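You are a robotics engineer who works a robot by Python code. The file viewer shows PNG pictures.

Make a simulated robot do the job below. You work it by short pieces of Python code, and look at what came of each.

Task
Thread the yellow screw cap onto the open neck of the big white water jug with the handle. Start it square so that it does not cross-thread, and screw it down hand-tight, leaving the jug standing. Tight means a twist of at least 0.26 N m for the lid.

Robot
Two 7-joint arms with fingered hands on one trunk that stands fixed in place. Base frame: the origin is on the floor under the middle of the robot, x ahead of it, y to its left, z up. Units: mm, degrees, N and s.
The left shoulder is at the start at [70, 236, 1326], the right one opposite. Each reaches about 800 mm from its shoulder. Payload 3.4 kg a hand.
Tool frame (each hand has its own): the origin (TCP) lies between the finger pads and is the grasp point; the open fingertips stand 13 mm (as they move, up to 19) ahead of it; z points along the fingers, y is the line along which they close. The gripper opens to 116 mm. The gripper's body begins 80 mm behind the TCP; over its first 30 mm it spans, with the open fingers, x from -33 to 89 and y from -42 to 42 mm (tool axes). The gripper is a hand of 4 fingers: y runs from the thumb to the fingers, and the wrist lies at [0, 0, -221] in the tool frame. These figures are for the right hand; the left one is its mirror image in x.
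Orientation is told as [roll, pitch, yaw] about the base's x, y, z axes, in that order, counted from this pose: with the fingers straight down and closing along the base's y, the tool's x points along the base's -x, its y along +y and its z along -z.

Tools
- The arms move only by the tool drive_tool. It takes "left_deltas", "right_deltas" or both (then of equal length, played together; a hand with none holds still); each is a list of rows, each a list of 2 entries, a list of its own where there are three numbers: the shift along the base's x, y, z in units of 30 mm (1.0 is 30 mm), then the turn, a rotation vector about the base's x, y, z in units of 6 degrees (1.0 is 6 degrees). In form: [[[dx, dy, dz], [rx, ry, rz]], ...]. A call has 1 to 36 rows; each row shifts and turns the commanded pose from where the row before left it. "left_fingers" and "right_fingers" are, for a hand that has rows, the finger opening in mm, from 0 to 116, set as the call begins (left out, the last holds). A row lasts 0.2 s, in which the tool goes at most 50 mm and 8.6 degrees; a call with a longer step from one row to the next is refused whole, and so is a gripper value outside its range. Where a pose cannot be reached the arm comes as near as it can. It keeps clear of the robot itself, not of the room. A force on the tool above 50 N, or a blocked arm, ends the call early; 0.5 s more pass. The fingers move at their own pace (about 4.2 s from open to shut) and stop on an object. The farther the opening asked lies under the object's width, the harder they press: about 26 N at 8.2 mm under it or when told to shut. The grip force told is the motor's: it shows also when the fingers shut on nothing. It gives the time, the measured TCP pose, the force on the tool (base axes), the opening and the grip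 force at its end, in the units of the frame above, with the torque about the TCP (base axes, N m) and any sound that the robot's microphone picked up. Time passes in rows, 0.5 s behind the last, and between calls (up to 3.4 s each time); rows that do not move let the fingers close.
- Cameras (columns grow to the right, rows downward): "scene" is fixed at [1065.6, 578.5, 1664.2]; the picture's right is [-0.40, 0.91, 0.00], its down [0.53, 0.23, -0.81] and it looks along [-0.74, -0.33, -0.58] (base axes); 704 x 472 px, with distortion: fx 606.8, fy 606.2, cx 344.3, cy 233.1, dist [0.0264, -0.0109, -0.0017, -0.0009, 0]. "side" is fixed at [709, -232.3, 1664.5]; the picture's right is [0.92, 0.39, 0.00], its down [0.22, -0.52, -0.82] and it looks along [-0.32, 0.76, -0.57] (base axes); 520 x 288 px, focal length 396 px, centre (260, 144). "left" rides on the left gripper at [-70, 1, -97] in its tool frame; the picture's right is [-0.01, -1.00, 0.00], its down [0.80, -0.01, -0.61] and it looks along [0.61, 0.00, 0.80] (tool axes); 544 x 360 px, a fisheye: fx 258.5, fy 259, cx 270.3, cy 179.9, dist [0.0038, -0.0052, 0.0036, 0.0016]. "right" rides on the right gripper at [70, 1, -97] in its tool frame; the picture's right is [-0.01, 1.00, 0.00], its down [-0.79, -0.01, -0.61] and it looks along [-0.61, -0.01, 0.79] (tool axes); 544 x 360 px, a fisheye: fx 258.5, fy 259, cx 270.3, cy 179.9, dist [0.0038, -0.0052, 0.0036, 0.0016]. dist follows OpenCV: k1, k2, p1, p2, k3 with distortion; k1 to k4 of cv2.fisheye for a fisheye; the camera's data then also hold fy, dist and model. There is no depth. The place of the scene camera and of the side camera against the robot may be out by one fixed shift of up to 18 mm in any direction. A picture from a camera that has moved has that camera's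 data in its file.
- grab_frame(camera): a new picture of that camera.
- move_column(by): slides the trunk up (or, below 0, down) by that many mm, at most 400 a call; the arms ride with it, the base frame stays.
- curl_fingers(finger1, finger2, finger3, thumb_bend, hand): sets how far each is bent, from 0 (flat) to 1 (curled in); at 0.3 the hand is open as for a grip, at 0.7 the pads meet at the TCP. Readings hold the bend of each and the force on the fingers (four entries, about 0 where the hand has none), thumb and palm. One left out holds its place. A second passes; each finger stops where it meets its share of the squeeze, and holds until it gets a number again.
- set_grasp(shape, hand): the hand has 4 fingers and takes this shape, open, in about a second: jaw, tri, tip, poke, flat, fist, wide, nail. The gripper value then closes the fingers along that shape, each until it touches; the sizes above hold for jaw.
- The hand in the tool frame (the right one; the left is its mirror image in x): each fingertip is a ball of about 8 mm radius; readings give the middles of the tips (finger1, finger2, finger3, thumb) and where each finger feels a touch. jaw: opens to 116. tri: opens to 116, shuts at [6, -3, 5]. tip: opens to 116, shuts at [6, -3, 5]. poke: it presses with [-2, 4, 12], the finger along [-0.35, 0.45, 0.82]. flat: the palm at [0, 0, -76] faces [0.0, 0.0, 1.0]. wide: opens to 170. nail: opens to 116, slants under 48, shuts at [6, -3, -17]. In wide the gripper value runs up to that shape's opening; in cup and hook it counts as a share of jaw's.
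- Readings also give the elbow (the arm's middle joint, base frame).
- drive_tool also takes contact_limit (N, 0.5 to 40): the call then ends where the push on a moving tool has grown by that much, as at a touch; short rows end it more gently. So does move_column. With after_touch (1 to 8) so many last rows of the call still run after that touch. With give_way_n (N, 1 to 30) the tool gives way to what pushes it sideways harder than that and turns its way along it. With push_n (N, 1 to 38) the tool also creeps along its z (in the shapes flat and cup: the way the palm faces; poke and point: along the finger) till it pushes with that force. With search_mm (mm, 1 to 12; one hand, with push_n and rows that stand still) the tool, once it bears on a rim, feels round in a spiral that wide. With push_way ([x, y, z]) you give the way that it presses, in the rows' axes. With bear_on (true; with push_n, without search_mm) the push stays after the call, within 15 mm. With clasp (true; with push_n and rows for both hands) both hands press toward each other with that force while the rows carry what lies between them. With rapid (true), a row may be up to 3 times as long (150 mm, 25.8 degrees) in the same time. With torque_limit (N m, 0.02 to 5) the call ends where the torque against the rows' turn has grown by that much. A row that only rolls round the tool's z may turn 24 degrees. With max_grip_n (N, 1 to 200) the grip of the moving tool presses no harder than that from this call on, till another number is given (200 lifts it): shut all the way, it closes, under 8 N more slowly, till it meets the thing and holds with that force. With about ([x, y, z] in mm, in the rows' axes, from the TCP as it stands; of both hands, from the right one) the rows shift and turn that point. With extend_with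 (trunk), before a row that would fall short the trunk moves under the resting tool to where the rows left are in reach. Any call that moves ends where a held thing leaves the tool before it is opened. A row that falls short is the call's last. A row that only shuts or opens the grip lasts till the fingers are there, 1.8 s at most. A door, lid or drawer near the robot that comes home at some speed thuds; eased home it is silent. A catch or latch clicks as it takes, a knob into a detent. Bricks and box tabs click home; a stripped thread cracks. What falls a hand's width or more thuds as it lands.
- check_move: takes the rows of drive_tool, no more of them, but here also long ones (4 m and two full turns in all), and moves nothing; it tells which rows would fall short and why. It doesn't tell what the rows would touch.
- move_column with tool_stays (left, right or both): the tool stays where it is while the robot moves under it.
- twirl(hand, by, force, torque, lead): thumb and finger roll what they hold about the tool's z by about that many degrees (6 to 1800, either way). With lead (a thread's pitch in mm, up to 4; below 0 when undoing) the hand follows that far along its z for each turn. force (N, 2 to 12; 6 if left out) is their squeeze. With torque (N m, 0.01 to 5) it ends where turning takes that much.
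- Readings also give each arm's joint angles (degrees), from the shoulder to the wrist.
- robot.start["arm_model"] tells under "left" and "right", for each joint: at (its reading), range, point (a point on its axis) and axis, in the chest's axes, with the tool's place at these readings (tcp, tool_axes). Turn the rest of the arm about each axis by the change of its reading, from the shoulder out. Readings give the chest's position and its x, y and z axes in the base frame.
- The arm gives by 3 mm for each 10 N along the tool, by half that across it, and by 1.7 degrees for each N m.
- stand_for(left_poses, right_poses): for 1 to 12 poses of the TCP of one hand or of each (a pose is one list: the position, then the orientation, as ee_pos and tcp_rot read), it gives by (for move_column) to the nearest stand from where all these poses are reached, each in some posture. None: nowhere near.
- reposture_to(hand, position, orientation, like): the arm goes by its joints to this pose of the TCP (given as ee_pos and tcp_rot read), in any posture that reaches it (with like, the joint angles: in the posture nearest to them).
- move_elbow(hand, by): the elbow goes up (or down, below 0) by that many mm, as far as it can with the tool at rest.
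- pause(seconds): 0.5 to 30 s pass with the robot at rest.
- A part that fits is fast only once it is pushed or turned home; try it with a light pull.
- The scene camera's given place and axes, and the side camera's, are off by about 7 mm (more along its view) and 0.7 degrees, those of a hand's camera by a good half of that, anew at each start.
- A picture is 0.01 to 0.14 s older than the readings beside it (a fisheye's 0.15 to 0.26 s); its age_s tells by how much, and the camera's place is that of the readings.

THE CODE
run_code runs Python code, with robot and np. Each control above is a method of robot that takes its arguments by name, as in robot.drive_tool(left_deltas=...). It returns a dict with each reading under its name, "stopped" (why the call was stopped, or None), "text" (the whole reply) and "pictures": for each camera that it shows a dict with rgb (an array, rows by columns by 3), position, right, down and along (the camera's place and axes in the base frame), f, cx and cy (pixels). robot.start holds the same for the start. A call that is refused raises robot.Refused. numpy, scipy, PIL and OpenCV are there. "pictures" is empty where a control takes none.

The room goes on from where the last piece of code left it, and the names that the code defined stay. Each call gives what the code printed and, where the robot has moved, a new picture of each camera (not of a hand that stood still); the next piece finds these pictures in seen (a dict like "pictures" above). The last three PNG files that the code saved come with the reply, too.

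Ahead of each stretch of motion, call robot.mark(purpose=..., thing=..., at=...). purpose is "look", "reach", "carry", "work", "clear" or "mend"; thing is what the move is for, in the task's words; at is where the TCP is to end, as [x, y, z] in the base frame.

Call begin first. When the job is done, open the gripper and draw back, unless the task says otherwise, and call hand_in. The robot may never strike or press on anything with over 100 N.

Request:
begin()

```text
The code runs in /workdir/runs/start0.
t: 0.0
left_ee_pos: [326.0, 346.2, 1299.3]
left_tcp_rot: [0.0, 0.1, 0.1]
left_contact_force: [-0.3, -0.1, 0.1]
left_wrist_torque: [-0.01, 0.02, 0.04]
left_opening: 115.8
left_finger_force: 0.0
left_shape: jaw
left_bend: [0.3, 0.3, 0.3, 0.3]
left_finger forces: [0.0, 0.0, 0.1, 0.0, 0.1, 0.0]
left_fingertips: [[-18.9, 65.2, 5.6], [19.4, 65.5, 5.0], [19.3, -65.6, 4.6], [-18.8, -65.9, 5.5]]
left_joint angles: [14.4, 110.8, 15.1, 120.4, -56.4, 103.7, -55.3]
left_elbow: [69.9, 489.9, 1434.4]
right_ee_pos: [406.5, 67.2, 1389.9]
right_tcp_rot: [-0.1, 0.1, 0.1]
right_contact_force: [0.1, 0.2, 0.1]
right_wrist_torque: [-0.02, 0.01, -0.01]
right_opening: 115.9
right_finger_force: 0.0
right_shape: jaw
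right_bend: [0.3, 0.3, 0.3, 0.3]
right_finger forces: [0.0, 0.0, 0.0, 0.0, 0.0, 0.0]
right_fingertips: [[18.6, 65.3, 5.4], [-18.6, 66.4, 5.0], [-18.4, -65.9, 5.0], [19.4, -65.8, 5.0]]
right_joint angles: [121.3, -4.9, -74.8, 58.3, 112.4, -115.2, -17.5]
right_elbow: [296.4, -184.9, 1472.7]
trunk travel left (down, up): [-833.0, 107.0]
chest position: [3.0, 2.4, 1328.0]
chest axes: [[1.0, 0.0004, -0.0021], [-0.0004, 1.0, -0.0017], [0.0021, 0.0017, 1.0]]
at 0 s; pictures: scene, right, left, side
```

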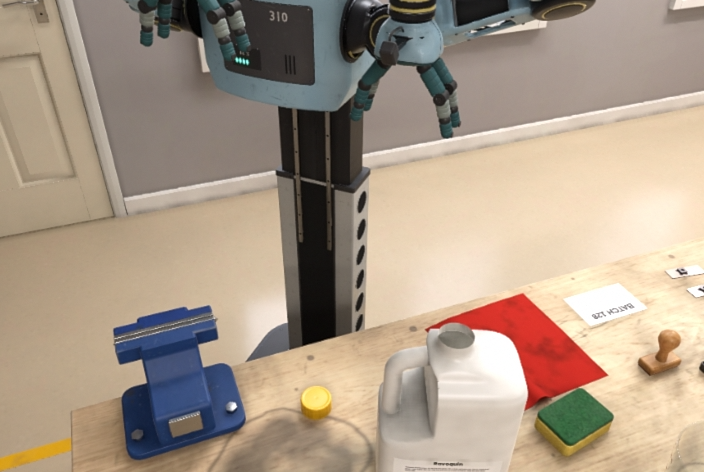

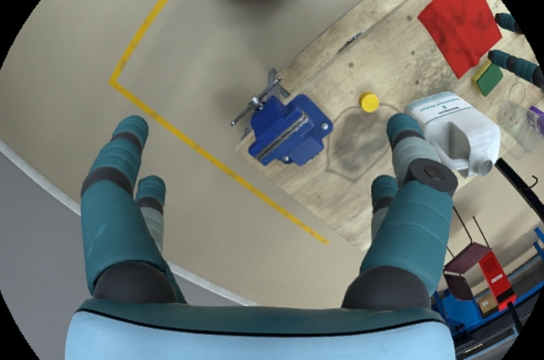

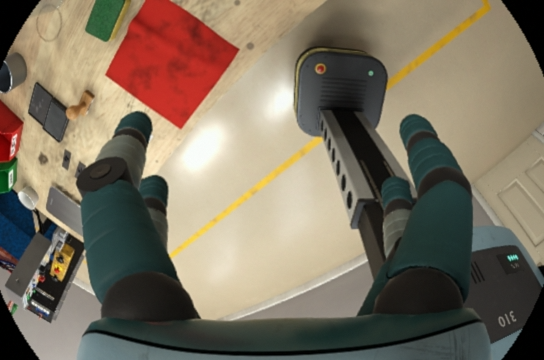

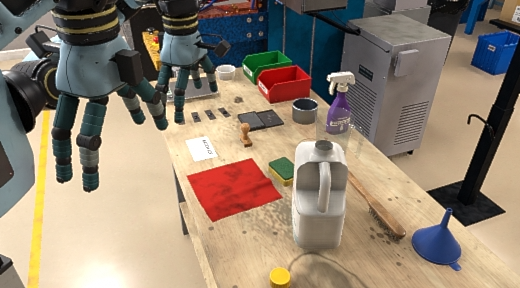

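```python
from PIL import Image
import cv2, json
P=robot.start['pictures']
for k,v in P.items():
    print(k,{a:(b if a!='rgb' else b.shape) for a,b in v.items()})
print({k:v for k,v in robot.start.items() if k not in('pictures','text')})
def crop(p,box,s,name):
    im=Image.fromarray(p['rgb']).crop(box)
    im=im.resize((im.width*s,im.height*s),Image.BICUBIC); im.save(name)
crop(P['scene'],(280,290,560,472),4,'a.png')
crop(P['side'],(250,120,400,288),6,'b.png')
crop(P['right'],(340,60,520,200),6,'c.png')
```

```text
scene {'position': array([1065.6,  578.5, 1664.2]), 'right': array([-0.4038,  0.9148,  0.    ]), 'down': array([ 0.5324,  0.235 , -0.8132]), 'along': array([-0.7439, -0.3284, -0.582 ]), 'f': 606.8, 'cx': 344.3, 'cy': 233.1, 'fy': 606.2, 'dist': array([ 0.0264, -0.0109, -0.0017, -0.0009,  0.    ]), 'model': 'radial', 'age_s': 0.033, 'rgb': (472, 704, 3)}
right {'position': array([ 336.8,   65.6, 1487.3]), 'right': array([0.0083, 1.    , 0.    ]), 'down': array([ 0.7955, -0.0066,  0.6059]), 'along': array([ 0.6059, -0.005 , -0.7956]), 'f': 258.5, 'cx': 270.3, 'cy': 179.9, 'fy': 259.0, 'dist': array([ 0.0038, -0.0052,  0.0036,  0.0016]), 'model': 'fisheye', 'age_s': 0.214, 'rgb': (360, 544, 3)}
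left {'position': array([ 395.5,  345.7, 1395.6]), 'right': array([ 0.0109, -0.9999,  0.0032]), 'down': array([-0.7939, -0.0067,  0.6081]), 'along': array([-0.608 , -0.0092, -0.7939]), 'f': 258.5, 'cx': 270.3, 'cy': 179.9, 'fy': 259.0, 'dist': array([ 0.0038, -0.0052,  0.0036,  0.0016]), 'model': 'fisheye', 'age_s': 0.217, 'rgb': (360, 544, 3)}
side {'position': array([ 709. , -232.3, 1664.5]), 'right': array([0.9197, 0.3925, 0.    ]), 'down': array([ 0.2237, -0.5242, -0.8217]), 'along': array([-0.3225,  0.7557, -0.57  ]), 'f': 395.6, 'cx': 260.0, 'cy': 144.0, 'age_s': 0.048, 'rgb': (288, 520, 3)}
{'stopped': None, 't': 0.0, 'left_ee_pos': [326.0, 346.2, 1299.3], 'left_tcp_rot': [0.0, 0.1, 0.1], 'left_contact_force': [-0.3, -0.1, 0.1], 'left_wrist_torque': [-0.01, 0.02, 0.04], 'left_opening': 115.8, 'left_finger_force': 0.0, 'left_shape': 'jaw', 'left_bend': [0.3, 0.3, 0.3, 0.3], 'left_finger forces': [0.0, 0.0, 0.1, 0.0, 0.1, 0.0], 'left_fingertips': [[-18.9, 65.2, 5.6], [19.4, 65.5, 5.0], [19.3, -65.6, 4.6], [-18.8, -65.9, 5.5]], 'left_joint angles': [14.4, 110.8, 15.1, 120.4, -56.4, 103.7, -55.3], 'left_elbow': [69.9, 489.9, 1434.4], 'right_ee_pos': [406.5, 67.2, 1389.9], 'right_tcp_rot': [-0.1, 0.1, 0.1], 'right_contact_force': [0.1, 0.2, 0.1], 'right_wrist_torque': [-0.02, 0.01, -0.01], 'right_opening': 115.9, 'right_finger_force': 0.0, 'right_shape': 'jaw', 'right_bend': [0.3, 0.3, 0.3, 0.3], 'right_finger forces': [0.0, 0.0, 0.0, 0.0, 0.0, 0.0], 'right_fingertips': [[18.6, 65.3, 5.4], [-18.6, 66.4, 5.0], [-18.4, -65.9, 5.0], [19.4, -65.8, 5.0]], 'right_joint angles': [121.3, -4.9, -74.8, 58.3, 112.4, -115.2, -17.5], 'right_elbow': [296.4, -184.9, 1472.7], 'trunk travel left (down, up)': [-833.0, 107.0], 'chest position': [3.0, 2.4, 1328.0], 'chest axes': [[1.0, 0.0004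, -0.0021], [-0.0004, 1.0, -0.0017], [0.0021, 0.0017, 1.0]], 'arm_model': {'left': {'at': [14.45, 110.81, 15.13, 120.4, -56.41, 103.7, -55.28], 'range': [[-66.0, 170.0], [-23.0, 147.0], [-147.0, 147.0], [2.0, 144.0], [-164.0, 164.0], [-115.0, 115.0], [-172.0, 172.0]], 'point': [[67.3, 167.0, 0.5], [67.3, 233.9, 0.6], [59.9, 310.5, 29.0], [67.9, 486.7, 108.8], [155.8, 454.7, 147.5], [320.6, 340.5, 196.6], [320.7, 340.6, 141.6]], 'axis': [[0.0, -1.0, -0.0017], [0.9679, -0.0004, 0.2515], [0.0894, -0.9342, -0.3455], [0.4795, 0.3444, -0.8071], [-0.7982, 0.5534, -0.2381], [0.569, 0.8223, 0.0035], [-0.003, -0.0022, 1.0]], 'slides': [False, False, False, False, False, False, False], 'tcp': [321.2, 341.0, -24.8], 'tool_axes': [[-1.0, -0.0006, -0.003], [-0.0006, 1.0, 0.0022], [0.003, 0.0022, -1.0]]}, 'right': {'at': [121.31, -4.89, -74.81, 58.28, 112.39, -115.16, -17.52], 'range': [[-66.0, 170.0], [-23.0, 147.0], [-147.0, 147.0], [2.0, 144.0], [-164.0, 164.0], [-115.0, 115.0], [-172.0, 172.0]], 'point': [[67.3, -171.4, -0.1], [67.3, -238.3, -0.2], [137.0, -231.4, 42.5], [293.9, -187.7, 147.2], [344.0, -116.4, 198.7], [400.0, 61.5, 287.1], [400.1, 61.7, 232.1]], 'axis': [[0.0, -1.0, -0.0017], [0.5214, 0.0014, -0.8533], [0.8502, 0.0845, 0.5196], [-0.4841, -0.2626, 0.8347], [0.271, 0.862, 0.4283], [0.9537, -0.3009, 0.0022], [0.0031, 0.0028, -1.0]], 'slides': [False, False, False, False, False, False, False], 'tcp': [400.7, 62.1, 65.7], 'tool_axes': [[-1.0, -0.0002, -0.0031], [-0.0002, 1.0, 0.0028], [0.0031, 0.0028, -1.0]]}}}
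at 0 s; pictures: a.png, b.png, c.png
```

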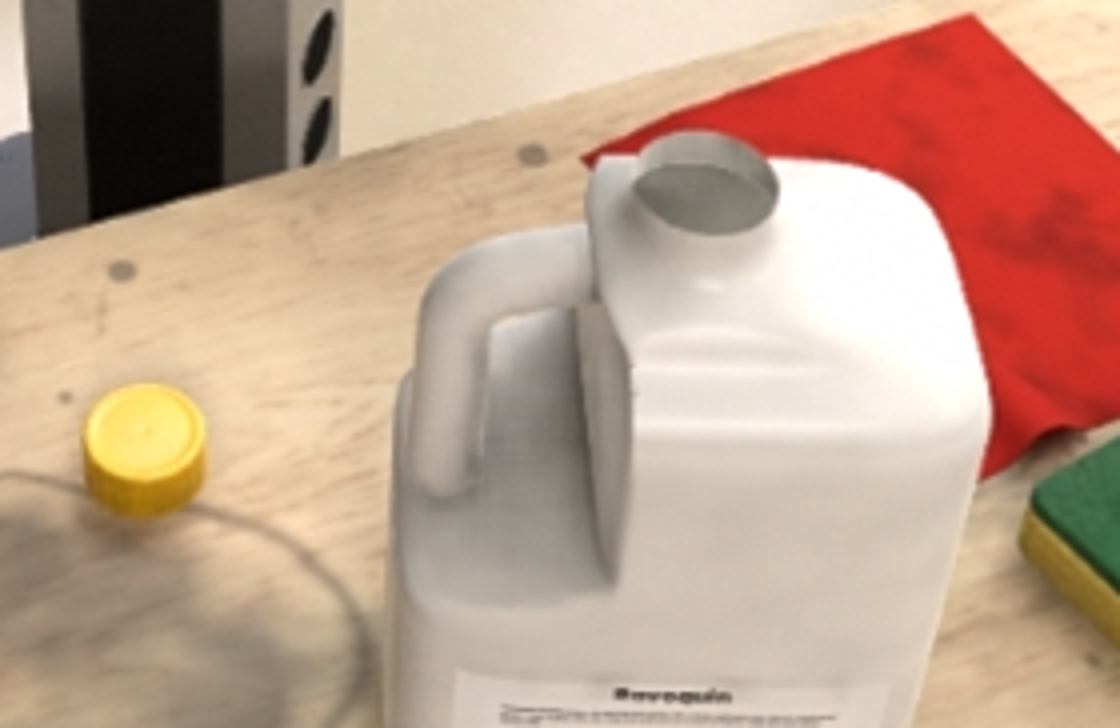

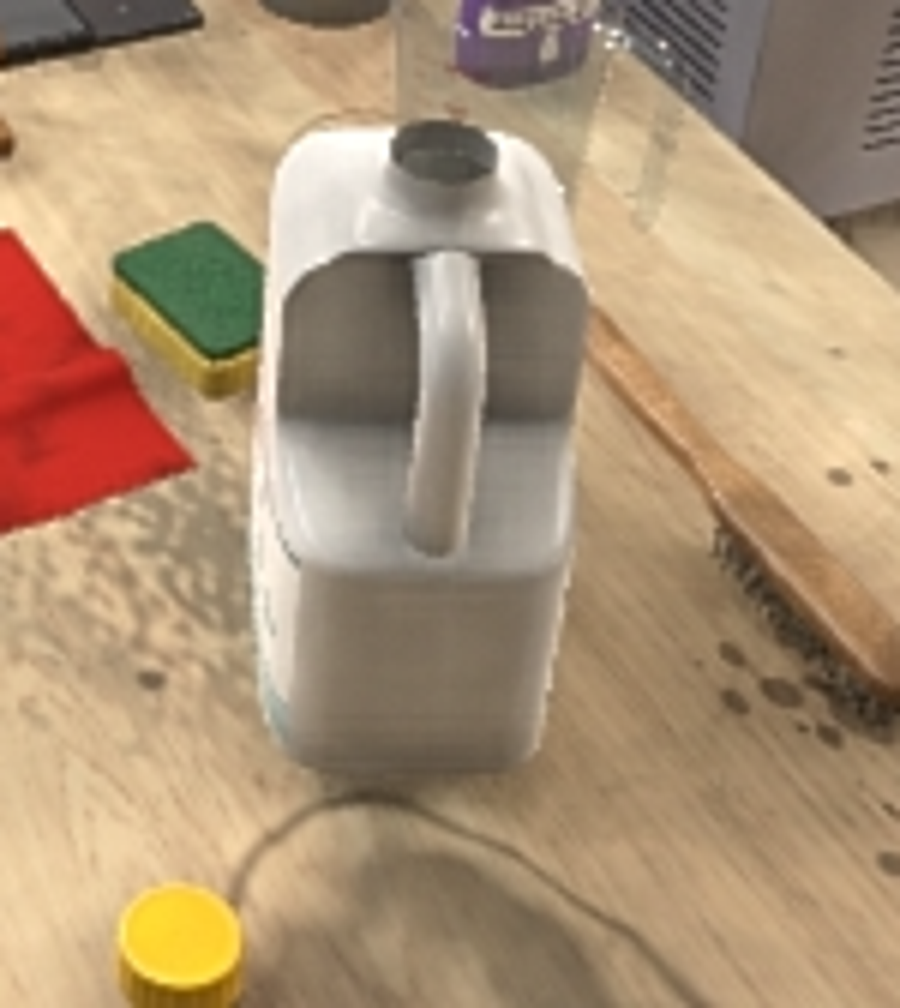

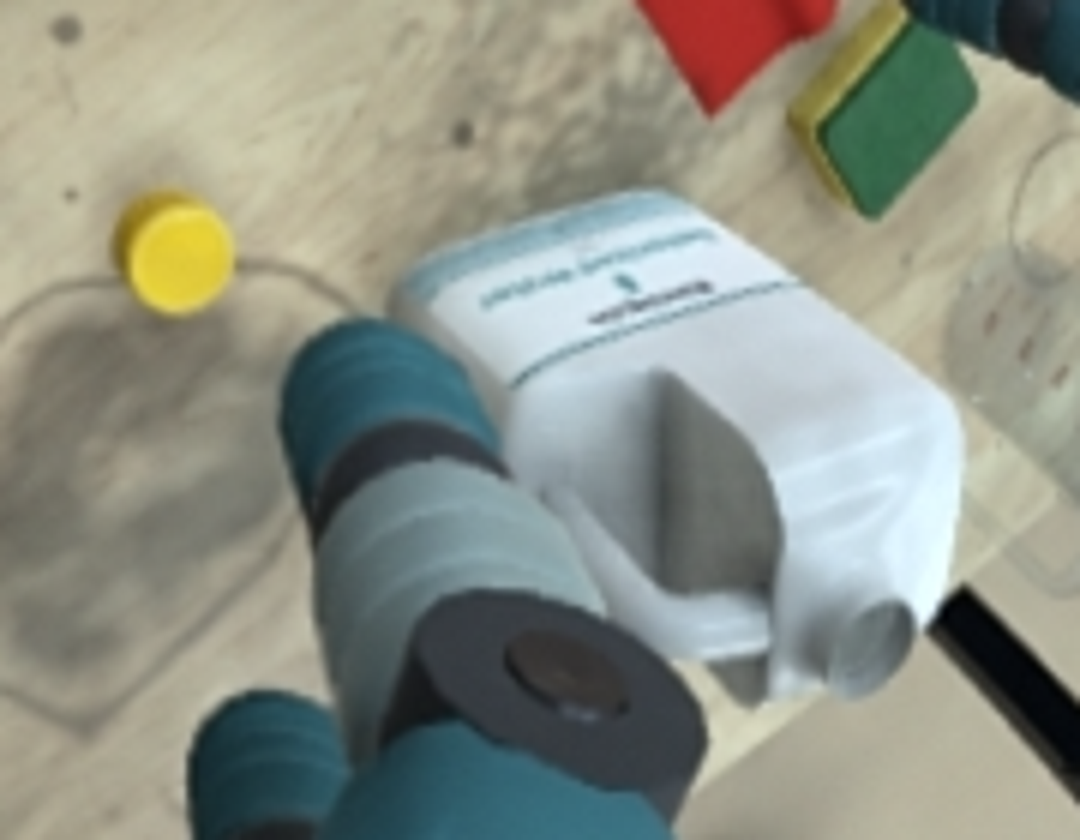

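```python
from scipy.optimize import least_squares
from scipy.spatial.transform import Rotation as Rot
np.set_printoptions(precision=2,suppress=True)
def KD(p):
    K=np.array([[p['f'],0,p['cx']],[0,p.get('fy',p['f']),p['cy']],[0,0,1.]])
    return K,np.array(p.get('dist',np.zeros(5)),float)
def Rc(p): return np.array([p['right'],p['down'],p['along']],float)
def ray(p,uv):
    K,D=KD(p); a=np.array(uv,float).reshape(1,1,2)
    if p.get('model')=='fisheye': n=cv2.fisheye.undistortPoints(a,K,D.reshape(4,1)).ravel()
    else: n=cv2.undistortPoints(a,K,D).ravel()
    d=Rc(p).T@np.array([n[0],n[1],1]); return np.array(p['position'],float),d/np.linalg.norm(d)
def proj(p,X):
    X=np.atleast_2d(np.array(X,float)); c=(X-p['position'])@Rc(p).T; K,D=KD(p)
    if p.get('model')=='fisheye':
        r=np.hypot(c[:,0],c[:,1]); th=np.arctan2(r,c[:,2]); td=th*(1+D[0]*th**2+D[1]*th**4+D[2]*th**6+D[3]*th**8)
        s=td/np.maximum(r,1e-9); return np.c_[K[0,0]*c[:,0]*s+K[0,2],K[1,1]*c[:,1]*s+K[1,2]]
    return cv2.projectPoints(c.reshape(-1,1,3),np.zeros(3),np.zeros(3),K,D)[0].reshape(-1,2)
def tri(obs):
    A=np.zeros((3,3));b=np.zeros(3);R=[]
    for p,uv in obs:
        o,d=ray(p,uv);M=np.eye(3)-np.outer(d,d);A+=M;b+=M@o;R.append((o,M))
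    X=np.linalg.solve(A,b); return X,[round(float(np.linalg.norm(M@(X-o))),1) for o,M in R]
def onz(p,uv,z):
    o,d=ray(p,uv); return o+d*(z-o[2])/d[2]
S,D_,Rr=P['scene'],P['side'],P['right']
fa=lambda x,y:(280+x/4-.5,290+y/4-.5)
fb=lambda x,y:(250+x/6-.5,120+y/6-.5)
fc=lambda x,y:(340+x/6-.5,60+y/6-.5)
pts={'cap':(fa(145,431),fb(180,935),fc(181,261)),'neck':(fa(707,183),fb(444,152),fc(873,647)),
 'clothcorner':(None,fb(196,464),fc(712,118)),'spot':(None,fb(151,680),fc(462,133)),'spot2':(fa(122,270),None,fc(66,30)),'spot3':(fa(66,398),None,fc(71,194))}
for k,v in pts.items():
    ob=[(c,u) for c,u in zip((S,D_,Rr),v) if u]
    print(k,tri(ob))
    if len(ob)==3:
        for i,j in((0,1),(0,2),(1,2)): print('   ',i,j,tri([ob[i],ob[j]]))
```

```text
cap (array([533.23, 296.06, 929.05]), [0.4, 3.6, 3.4])
    0 1 (array([530.82, 294.98, 925.37]), [0.3, 0.3])
    0 2 (array([534.84, 297.73, 931.69]), [0.4, 0.4])
    1 2 (array([533.2 , 295.21, 930.28]), [3.5, 3.5])
neck (array([ 555.81,  492.62, 1159.68]), [2.0, 2.1, 2.3])
    0 1 (array([ 553.54,  493.7 , 1157.64]), [1.0, 1.0])
    0 2 (array([ 557.17,  493.49, 1160.83]), [1.6, 1.6])
    1 2 (array([ 555.71,  487.36, 1162.59]), [1.1, 1.1])
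clothcorner (array([443.66, 551.73, 916.34]), [3.7, 3.7])
spot (array([471.71, 423.17, 911.22]), [3.2, 3.2])
spot2 (array([449.99, 245.16, 912.36]), [0.4, 0.4])
spot3 (array([517.19, 254.7 , 910.63]), [1.0, 1.0])
at 0 s; pictures: none, as the robot has not moved
```

```python
from PIL import ImageDraw
R0=np.diag([-1.,1,-1])
def Rtool(rpy): return Rot.from_euler('xyz',rpy,degrees=True).as_matrix()@R0
def tips(r,h='left'): return np.array(r[h+'_ee_pos'])+np.array(r[h+'_fingertips'])@Rtool(r[h+'_tcp_rot']).T
def avg(cam,n=6):
    ps=[robot.grab_frame(camera=cam)['pictures'][cam] for _ in range(n)]
    p=dict(ps[-1]); p['rgb']=np.mean([q['rgb'] for q in ps],0).round().astype(np.uint8); return p
def view(p,box,s,name,balls=(),lines=(),rad=8):
    im=Image.fromarray(p['rgb']).crop(box); im=im.resize((im.width*s,im.height*s),Image.BICUBIC); d=ImageDraw.Draw(im)
    T=lambda uv:[((u+.5-box[0])*s,(v+.5-box[1])*s) for u,v in uv]
    for X in balls:
        w=X-p['position'];w/=np.linalg.norm(w);a=np.cross(w,[0.3,0.2,1]);a/=np.linalg.norm(a);b=np.cross(w,a)
        t=np.linspace(0,2*np.pi,40); d.line(T(proj(p,X+rad*(np.outer(np.cos(t),a)+np.outer(np.sin(t),b)))),fill=(255,0,0))
    for L in lines: d.line(T(proj(p,L)),fill=(255,0,255))
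    im.save(name); return im
def circ(c,r,n=73):
    t=np.linspace(0,2*np.pi,n); return np.array(c,float)+r*np.c_[np.cos(t),np.sin(t),0*t]
A0={c:avg(c) for c in('scene','side','left','right')}
st=robot.start
B=list(tips(st))+list(tips(st,'right'))
view(A0['scene'],(120,0,480,150),4,'a.png',B)
view(A0['side'],(40,60,240,200),6,'b.png',B)
view(A0['left'],(0,0,544,360),2,'c.png',B[:4])
for n,uv in dict(visecorner=(245,425),visecorner2=(232,365),tablecorner=(72,410),edge=(700,241)).items(): print(n,onz(S,uv,910))
for n,uv in dict(jl=fb(290,765),jr=fb(540,765)).items(): print(n,onz(D_,uv,910))
print('handle foot',tri([(S,fa(445,485)),(D_,fb(437,545))]))
print('notch',tri([(Rr,fc(662,370)),(D_,fb(278,420))]),tri([(S,fa(617,585)),(D_,fb(572,425))]))
```

```text
visecorner [607.35 215.89 910.  ]
visecorner2 [515.32 134.91 910.  ]
tablecorner [688.29 -37.09 910.  ]
edge [-170.6   842.76  910.  ]
jl [539.32 399.79 910.  ]
jr [632.55 439.58 910.  ]
handle foot (array([ 581.6 ,  430.06, 1022.28]), [0.3, 0.3])
notch (array([ 512.41,  444.37, 1052.64]), [2.5, 2.5]) (array([ 614.65,  494.17, 1044.89]), [2.6, 2.6])
at 0 s; pictures: a.png, b.png, c.png
```

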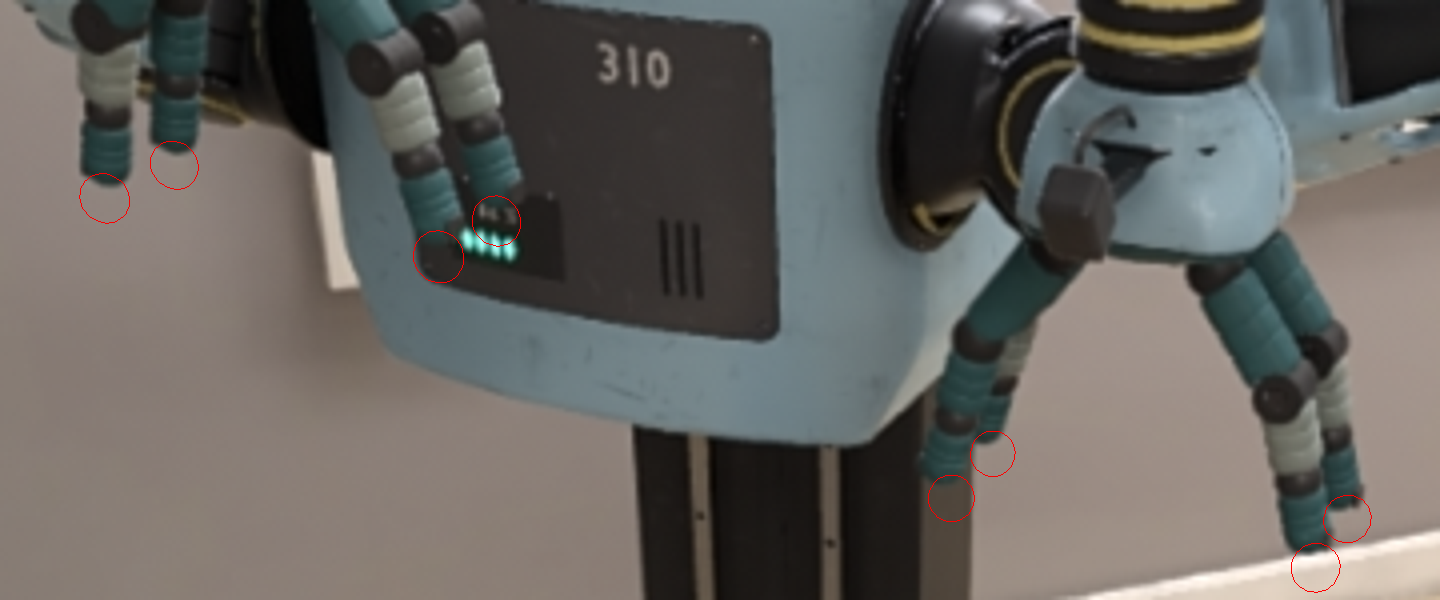

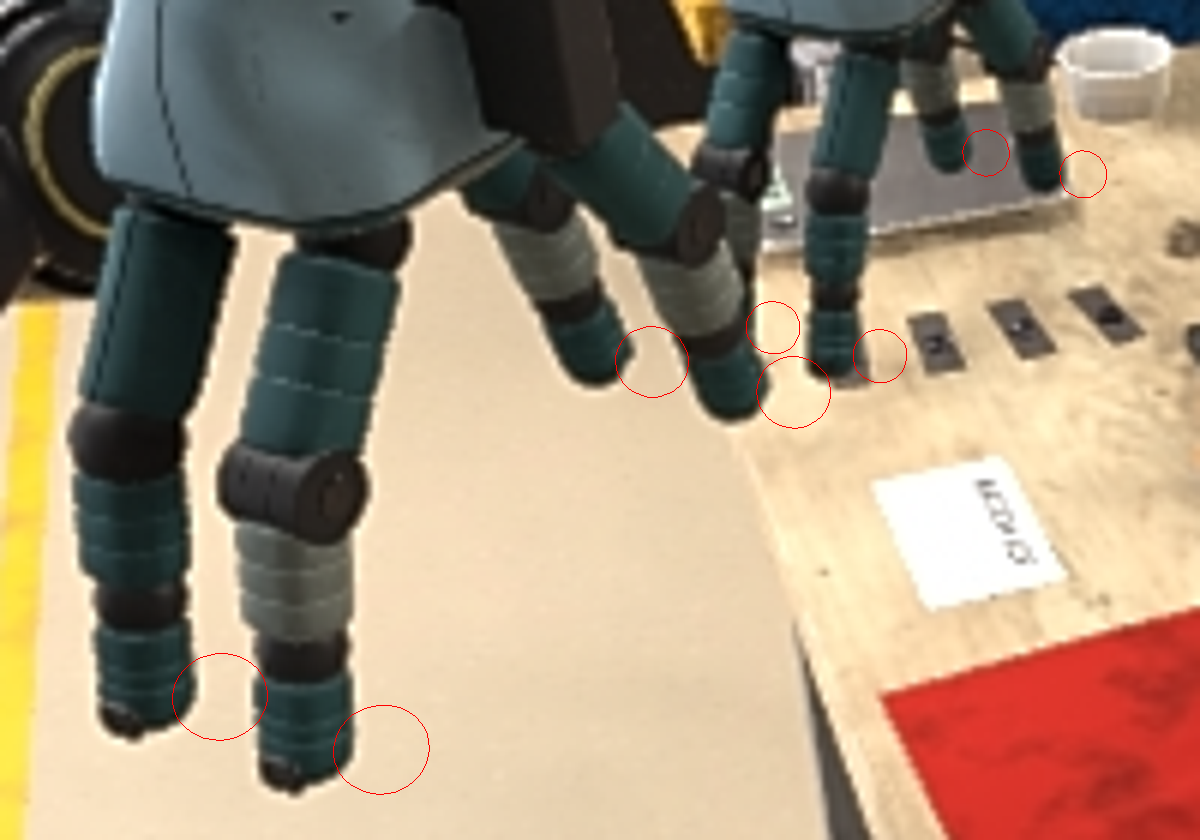

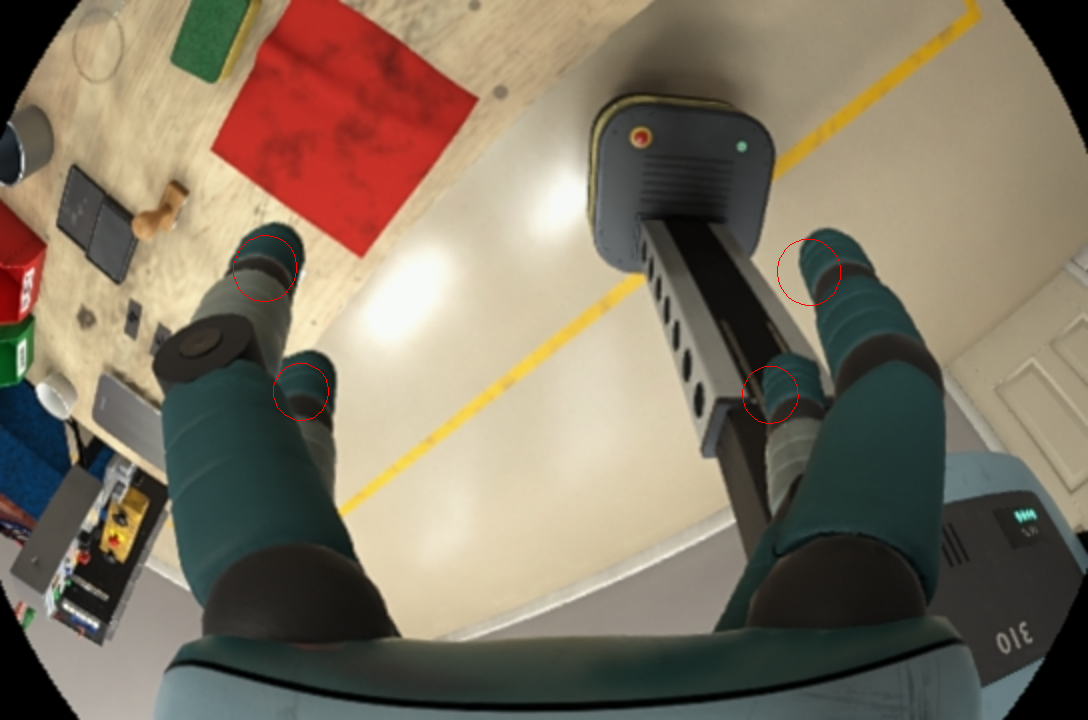

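```python
view(A0['scene'],(400,270,704,472),4,'a.png')
view(A0['side'],(170,120,330,250),8,'b.png')
view(A0['right'],(90,0,520,230),3,'c.png',B[4:])
```

```text
at 0 s; pictures: a.png, b.png, c.png
```

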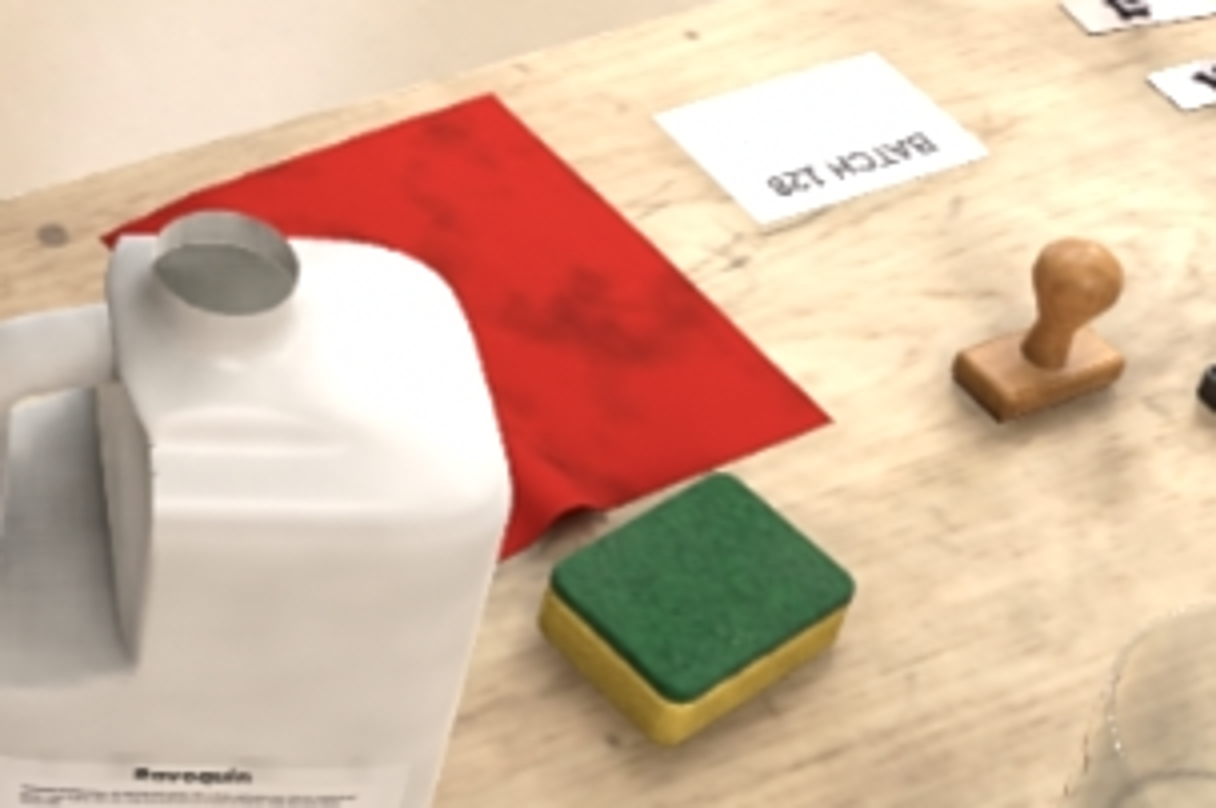

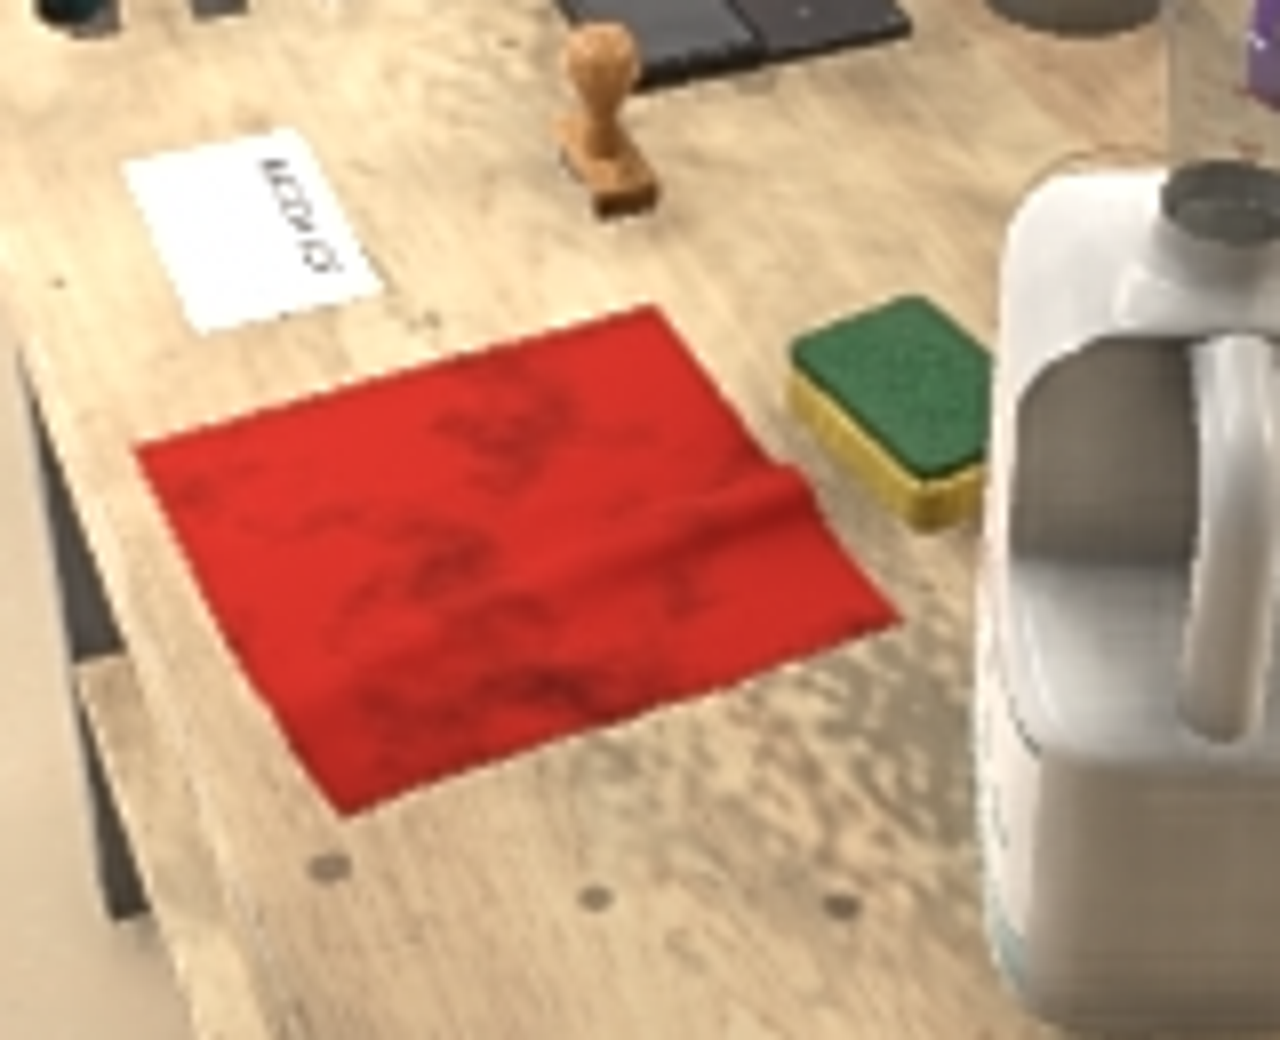

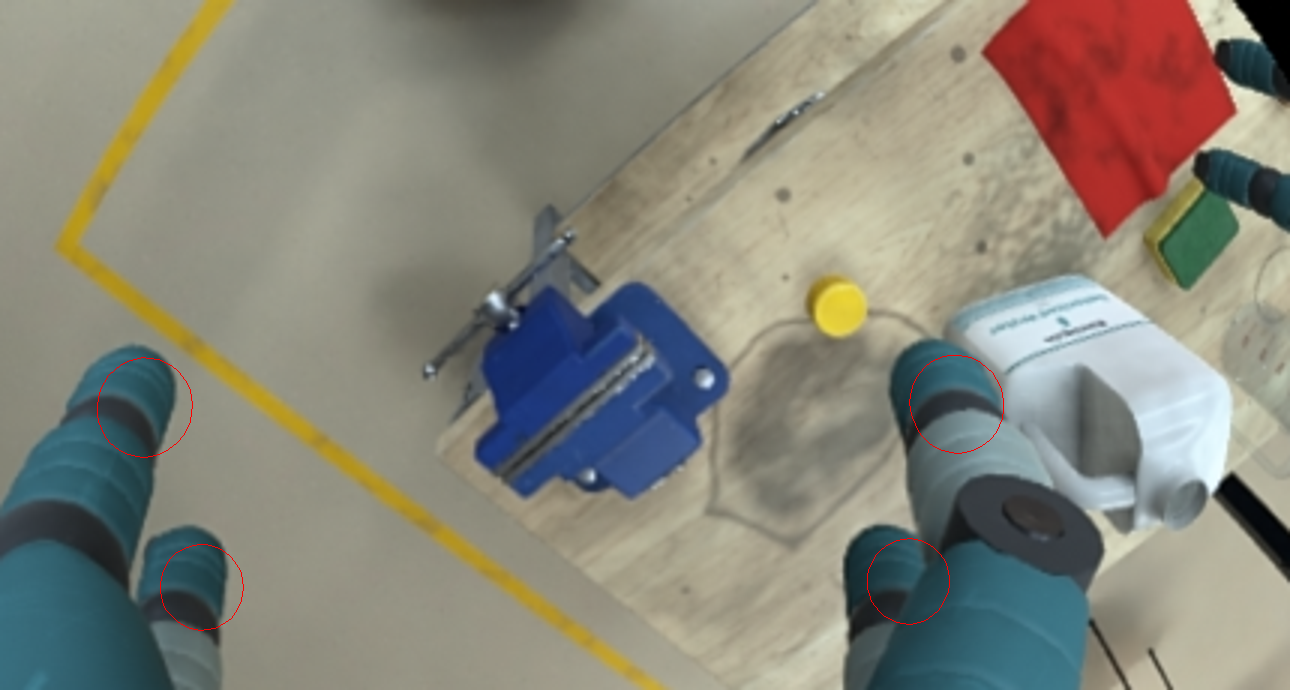

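```python
def F(x0,y0,s): return lambda x,y:(x0+x/s-.5,y0+y/s-.5)
def corr(p,c):
    q=dict(p); R=Rc(p); q['position']=np.array(p['position'])+R.T@c[:3]
    R2=Rot.from_rotvec(np.radians(c[3:6])).as_matrix()@R; q['right'],q['down'],q['along']=R2; return q
known=[]
def addk(cam,f,pairs,sig):
    p=A0[cam]; U=proj(p,B)
    for a,b in pairs:
        i=np.argmin(np.linalg.norm(U-f(*a),axis=1)); known.append((cam,p,B[i],f(*b),sig))
addk('scene',F(120,0,4),[((105,198),(106,161)),((174,165),(175,129)),((497,221),(497,184)),((951,498),(945,459)),((993,453),(987,420)),((1315,567),(1307,528)),((1347,518),(1342,486))],1.5)
addk('side',F(40,60,6),[((220,696),(146,692)),((381,750),(305,746)),((652,361),(597,350)),((794,392),(733,385)),((880,356),(836,353)),((986,152),(948,150)),((1083,174),(1043,169))],1.2)
addk('left',F(0,0,2),[((265,268),(272,254)),((301,391),(308,378)),((809,271),(831,260)),((770,394),(790,381))],2.)
addk('right',F(90,0,3),[((145,407),(130,393)),((201,587),(187,568)),((957,404),(937,387)),((908,581),(887,567))],2.)
s1,d1,r1,l1=F(400,270,4),F(170,120,8),F(90,0,3),F(0,0,2)
def O(**k): return [(c,A0[c],u) for c,u in k.items()]
feat={'cA':(1,O(scene=s1(99,238),side=d1(345,821),right=r1(981,52),left=l1(478,98))),
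'cB':(1,O(scene=s1(493,92),side=d1(133,446),left=l1(362,257))),
'cC':(1,O(scene=s1(833,421),side=d1(654,303),right=r1(1238,111),left=l1(211,150))),
'cD':(1,O(side=d1(905,621),right=r1(1106,239))),
's1':(0,O(scene=s1(52,235),side=d1(329,867),right=r1(958,53),left=l1(501,92))),
's2':(0,O(side=d1(595,898),right=r1(968,159),left=l1(474,5))),
's3':(0,O(side=d1(842,907),right=r1(981,247))),
's4':(0,O(scene=fa(122,270),right=r1(783,195))),
's5':(0,O(scene=fa(66,398),right=r1(786,277))),
'k1':(0,O(scene=s1(654,116),side=d1(199,336))),
'k2':(0,O(scene=s1(874,50),side=d1(122,162))),
'k3':(0,O(scene=s1(989,155),side=d1(291,127))),
'k4':(0,O(scene=s1(762,228),side=d1(385,290))),
'cap':(None,O(scene=fa(145,431),side=fb(180,935),right=fc(181,261))),
'neck':(None,O(scene=fa(707,183),side=fb(444,152),right=fc(873,647)))}
cams=['scene','side','left','right']
def BA():
    names=list(feat); X0=[tri([(p,u) for c,p,u in feat[n][1]])[0] for n in names]
    def res(v):
        C={c:v[6*i:6*i+6] for i,c in enumerate(cams)}; zt=v[24]; X=v[25:].reshape(-1,3); r=[]
        for c in cams: r+=list(C[c]/(np.array([11,11,13,.6,.6,.6]) if c in('scene','side') else np.array([3,3,4,.35,.35,.35])))
        for c,p,Xk,u,sg in known: r+=list((proj(corr(p,C[c]),Xk)[0]-u)/sg)
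        for n,x in zip(names,X):
            h,ob=feat[n]
            if h is not None: r.append((x[2]-zt-h)/0.7)
            for c,p,u in ob: r+=list((proj(corr(p,C[c]),x)[0]-u)/0.6)
        return np.array(r)
    s=least_squares(res,np.r_[np.zeros(24),910,np.ravel(X0)],loss='soft_l1'); v=s.x
    sd=np.sqrt(np.diag(np.linalg.inv(s.jac.T@s.jac)))
    C={c:v[6*i:6*i+6] for i,c in enumerate(cams)}; X=dict(zip(names,v[25:].reshape(-1,3)))
    print('rms',np.sqrt(np.mean(s.fun**2)),'table',v[24],sd[24]); print(C)
    for n,e in zip(names,sd[25:].reshape(-1,3)):
        if feat[n][0] is None: print(n,X[n],e)
    return C,X,v[24]
C,X,zt=BA()
Sc=corr(A0['scene'],C['scene'])
view(Sc,(290,375,340,425),16,'a.png',lines=[circ(X['cap'],22.5),circ([*X['cap'][:2],zt],22.5)])
view(Sc,(425,310,490,375),14,'b.png',lines=[circ(X['neck'],20)])
```

```text
rms 0.38977991724287203 table 896.9348435661249 2.8322042467460924
{'scene': array([ 1.14,  7.08, -7.28,  0.45, -0.09,  0.23]), 'side': array([10.73, -0.17,  2.19,  0.07, -0.19,  0.27]), 'left': array([-3.37,  2.76,  3.2 ,  0.21,  0.22, -0.04]), 'right': array([ 4.36,  2.21, -0.64,  0.29,  0.31,  0.22])}
cap [543.69 304.73 919.13] [1.92 1.53 2.78]
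neck [ 565.5   502.28 1154.27] [1.63 1.7  1.99]
at 0 s; pictures: a.png, b.png
```

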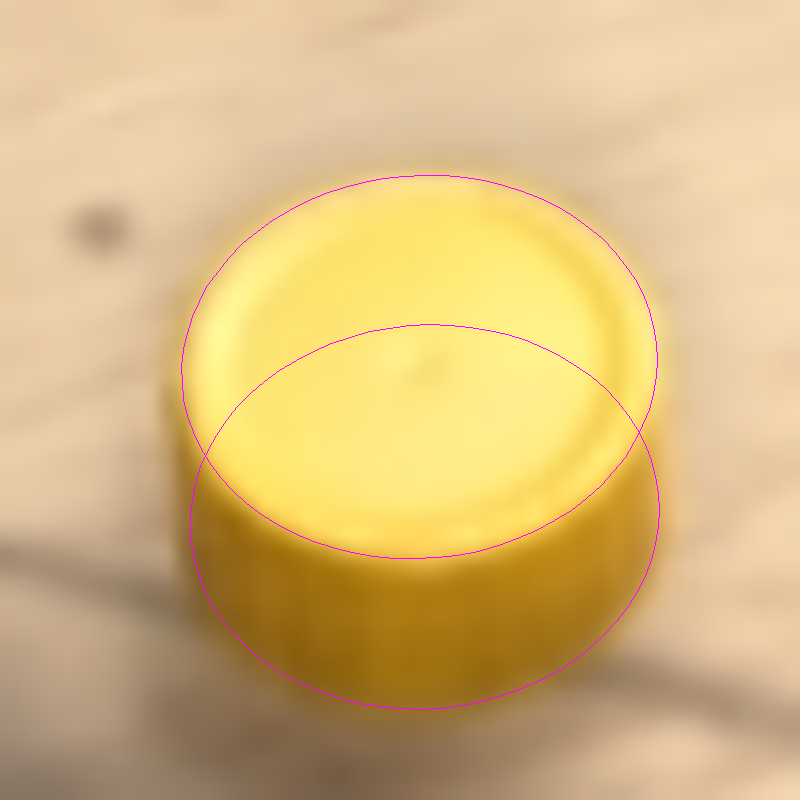

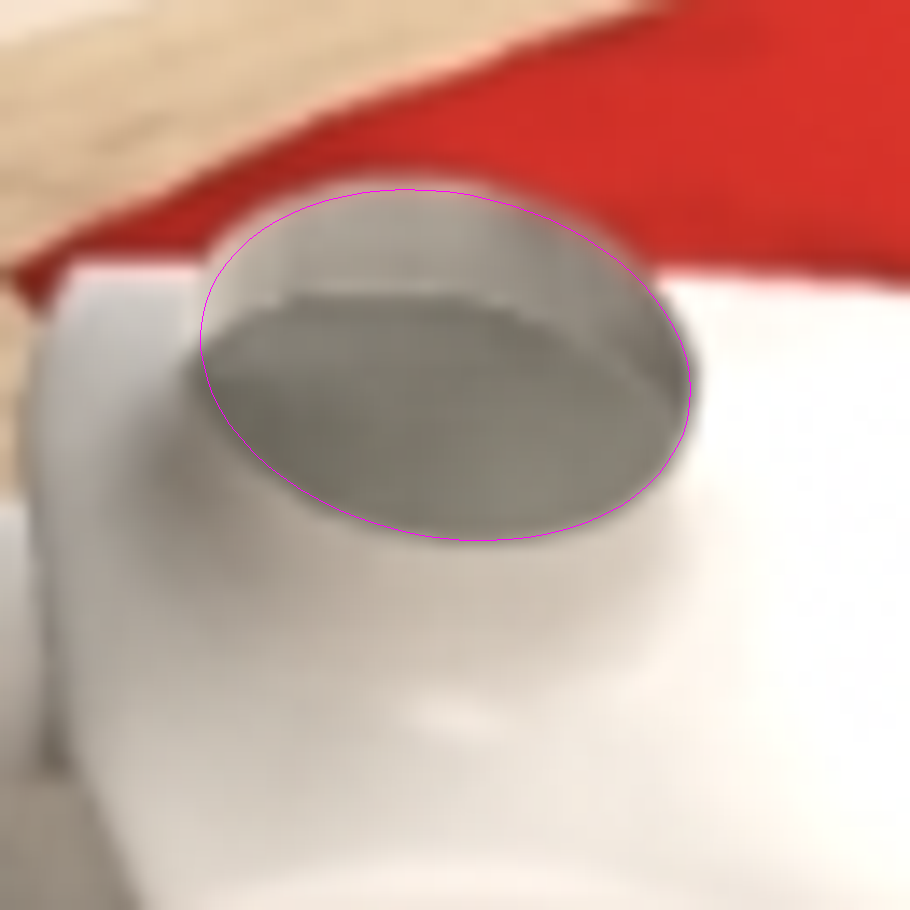

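```python
M=st['arm_model']['left']
def fk(q,chest=np.array(st['chest position']),ax=np.array(st['chest axes'])):
    R=np.eye(3);t=np.zeros(3);pts=[]
    for i in range(7):
        p=np.array(M['point'][i]);a=np.array(M['axis'][i]);pts.append(R@p+t)
        Ri=Rot.from_rotvec(a/np.linalg.norm(a)*np.radians(q[i]-M['at'][i])).as_matrix()
        t=t+R@(p-Ri@p);R=R@Ri
    return chest+ax.T@(R@M['tcp']+t), ax.T@R@np.array(M['tool_axes']).T, chest+np.array(pts)@ax
def ik(pos,rpy,q0):
    Rt=Rtool(rpy)
    def f(q):
        p,R,_=fk(q); return np.r_[p-pos,300*Rot.from_matrix(R@Rt.T).as_rotvec(),0.03*(q-q0)]
    return least_squares(f,q0).x
q=np.array(st['left_joint angles']); p0=np.array(st['left_ee_pos'])
for tg in ([544,305,1000],[544,305,918],[544,305,1200],[565,502,1190],[565,502,1160]):
    for s in np.linspace(0,1,12)[1:]: q=ik(p0+(np.array(tg)-p0)*s,[0,0,0],q)
    p0=np.array(tg,float); print(tg,q,fk(q)[0],fk(q)[2][3])
print(robot.stand_for(left_poses=[[544,305,918,0,0,-130],[565,502,1200,0,0,-130],[565,502,1155,0,0,0]])['text'])
def row(d,yaw=0): return [[float(x)/30 for x in d],[0,0,yaw/6]]
p0=np.array(st['left_ee_pos'])
for Y in (180,210,230):
    d=np.array([544,305,1000])-p0
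    rows=[row(d/2,Y/2),row(d/2,Y/2),row([0,0,-82]),row([0,0,280]),row([21,197,0],30),row([0,0,-40]),row([0,0,0],-150),row([0,0,0],-150)]
    print(Y,robot.check_move(left_deltas=rows)['text'])
print(robot.stand_for(right_poses=[[590,440,1090,0,-90,52]])['text'])
```

```text
[544, 305, 1000] [-70.09 145.18  34.15  75.94 -57.79  54.47 -67.77] [ 543.99  305.   1000.  ] [ 297.98  379.36 1385.29]
[544, 305, 918] [-83.55 149.27  35.37  66.34 -57.24  47.7  -70.21] [544. 305. 918.] [ 314.81  361.88 1332.15]
[544, 305, 1200] [-47.49 142.83  37.73  76.94 -52.22  78.29 -69.79] [ 544.  305. 1200.] [ 253.97  387.62 1465.75]
[565, 502, 1190] [ -64.09  139.68   37.68   34.85  -50.72   88.01 -105.38] [ 564.99  501.99 1190.  ] [ 277.83  400.   1403.7 ]
[565, 502, 1160] [ -65.87  138.19   37.44   38.13  -50.85   83.94 -104.25] [ 565.  502. 1160.] [ 276.12  405.7  1395.35]
by: None
180 left hand would fall short: row 2, 3, 4, 8 (row 2: joint 1, 2 at its end (1 is at the shoulder); short by 5.0 mm and 2.0 degrees; another posture of the arm reaches the last pose; with extend_with the robot looks for a place from which the rows are in reach)
left fingertips at the last pose, as now bent (base frame): [[630.0, 481.0, 1153.0], [630.0, 519.0, 1153.0], [498.0, 519.0, 1153.0], [498.0, 481.0, 1153.0]]
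210 left hand would fall short: row 2, 3, 4 (row 2: joint 1, 2 at its end (1 is at the shoulder); short by 4.0 mm and 2.0 degrees; another posture of the arm reaches the last pose; with extend_with the robot looks for a place from which the rows are in reach)
left fingertips at the last pose, as now bent (base frame): [[631.0, 516.0, 1153.0], [612.0, 549.0, 1153.0], [497.0, 483.0, 1153.0], [517.0, 450.0, 1153.0]]
230 left hand would fall short: row 2, 3, 4 (row 2: joint 1, 2 at its end (1 is at the shoulder); short by 6.0 mm and 3.0 degrees; another posture of the arm reaches the last pose; with extend_with the robot looks for a place from which the rows are in reach)
left fingertips at the last pose, as now bent (base frame): [[621.0, 538.0, 1153.0], [592.0, 563.0, 1153.0], [507.0, 461.0, 1153.0], [536.0, 437.0, 1153.0]]
by: None
at 0 s; pictures: scene, side
```

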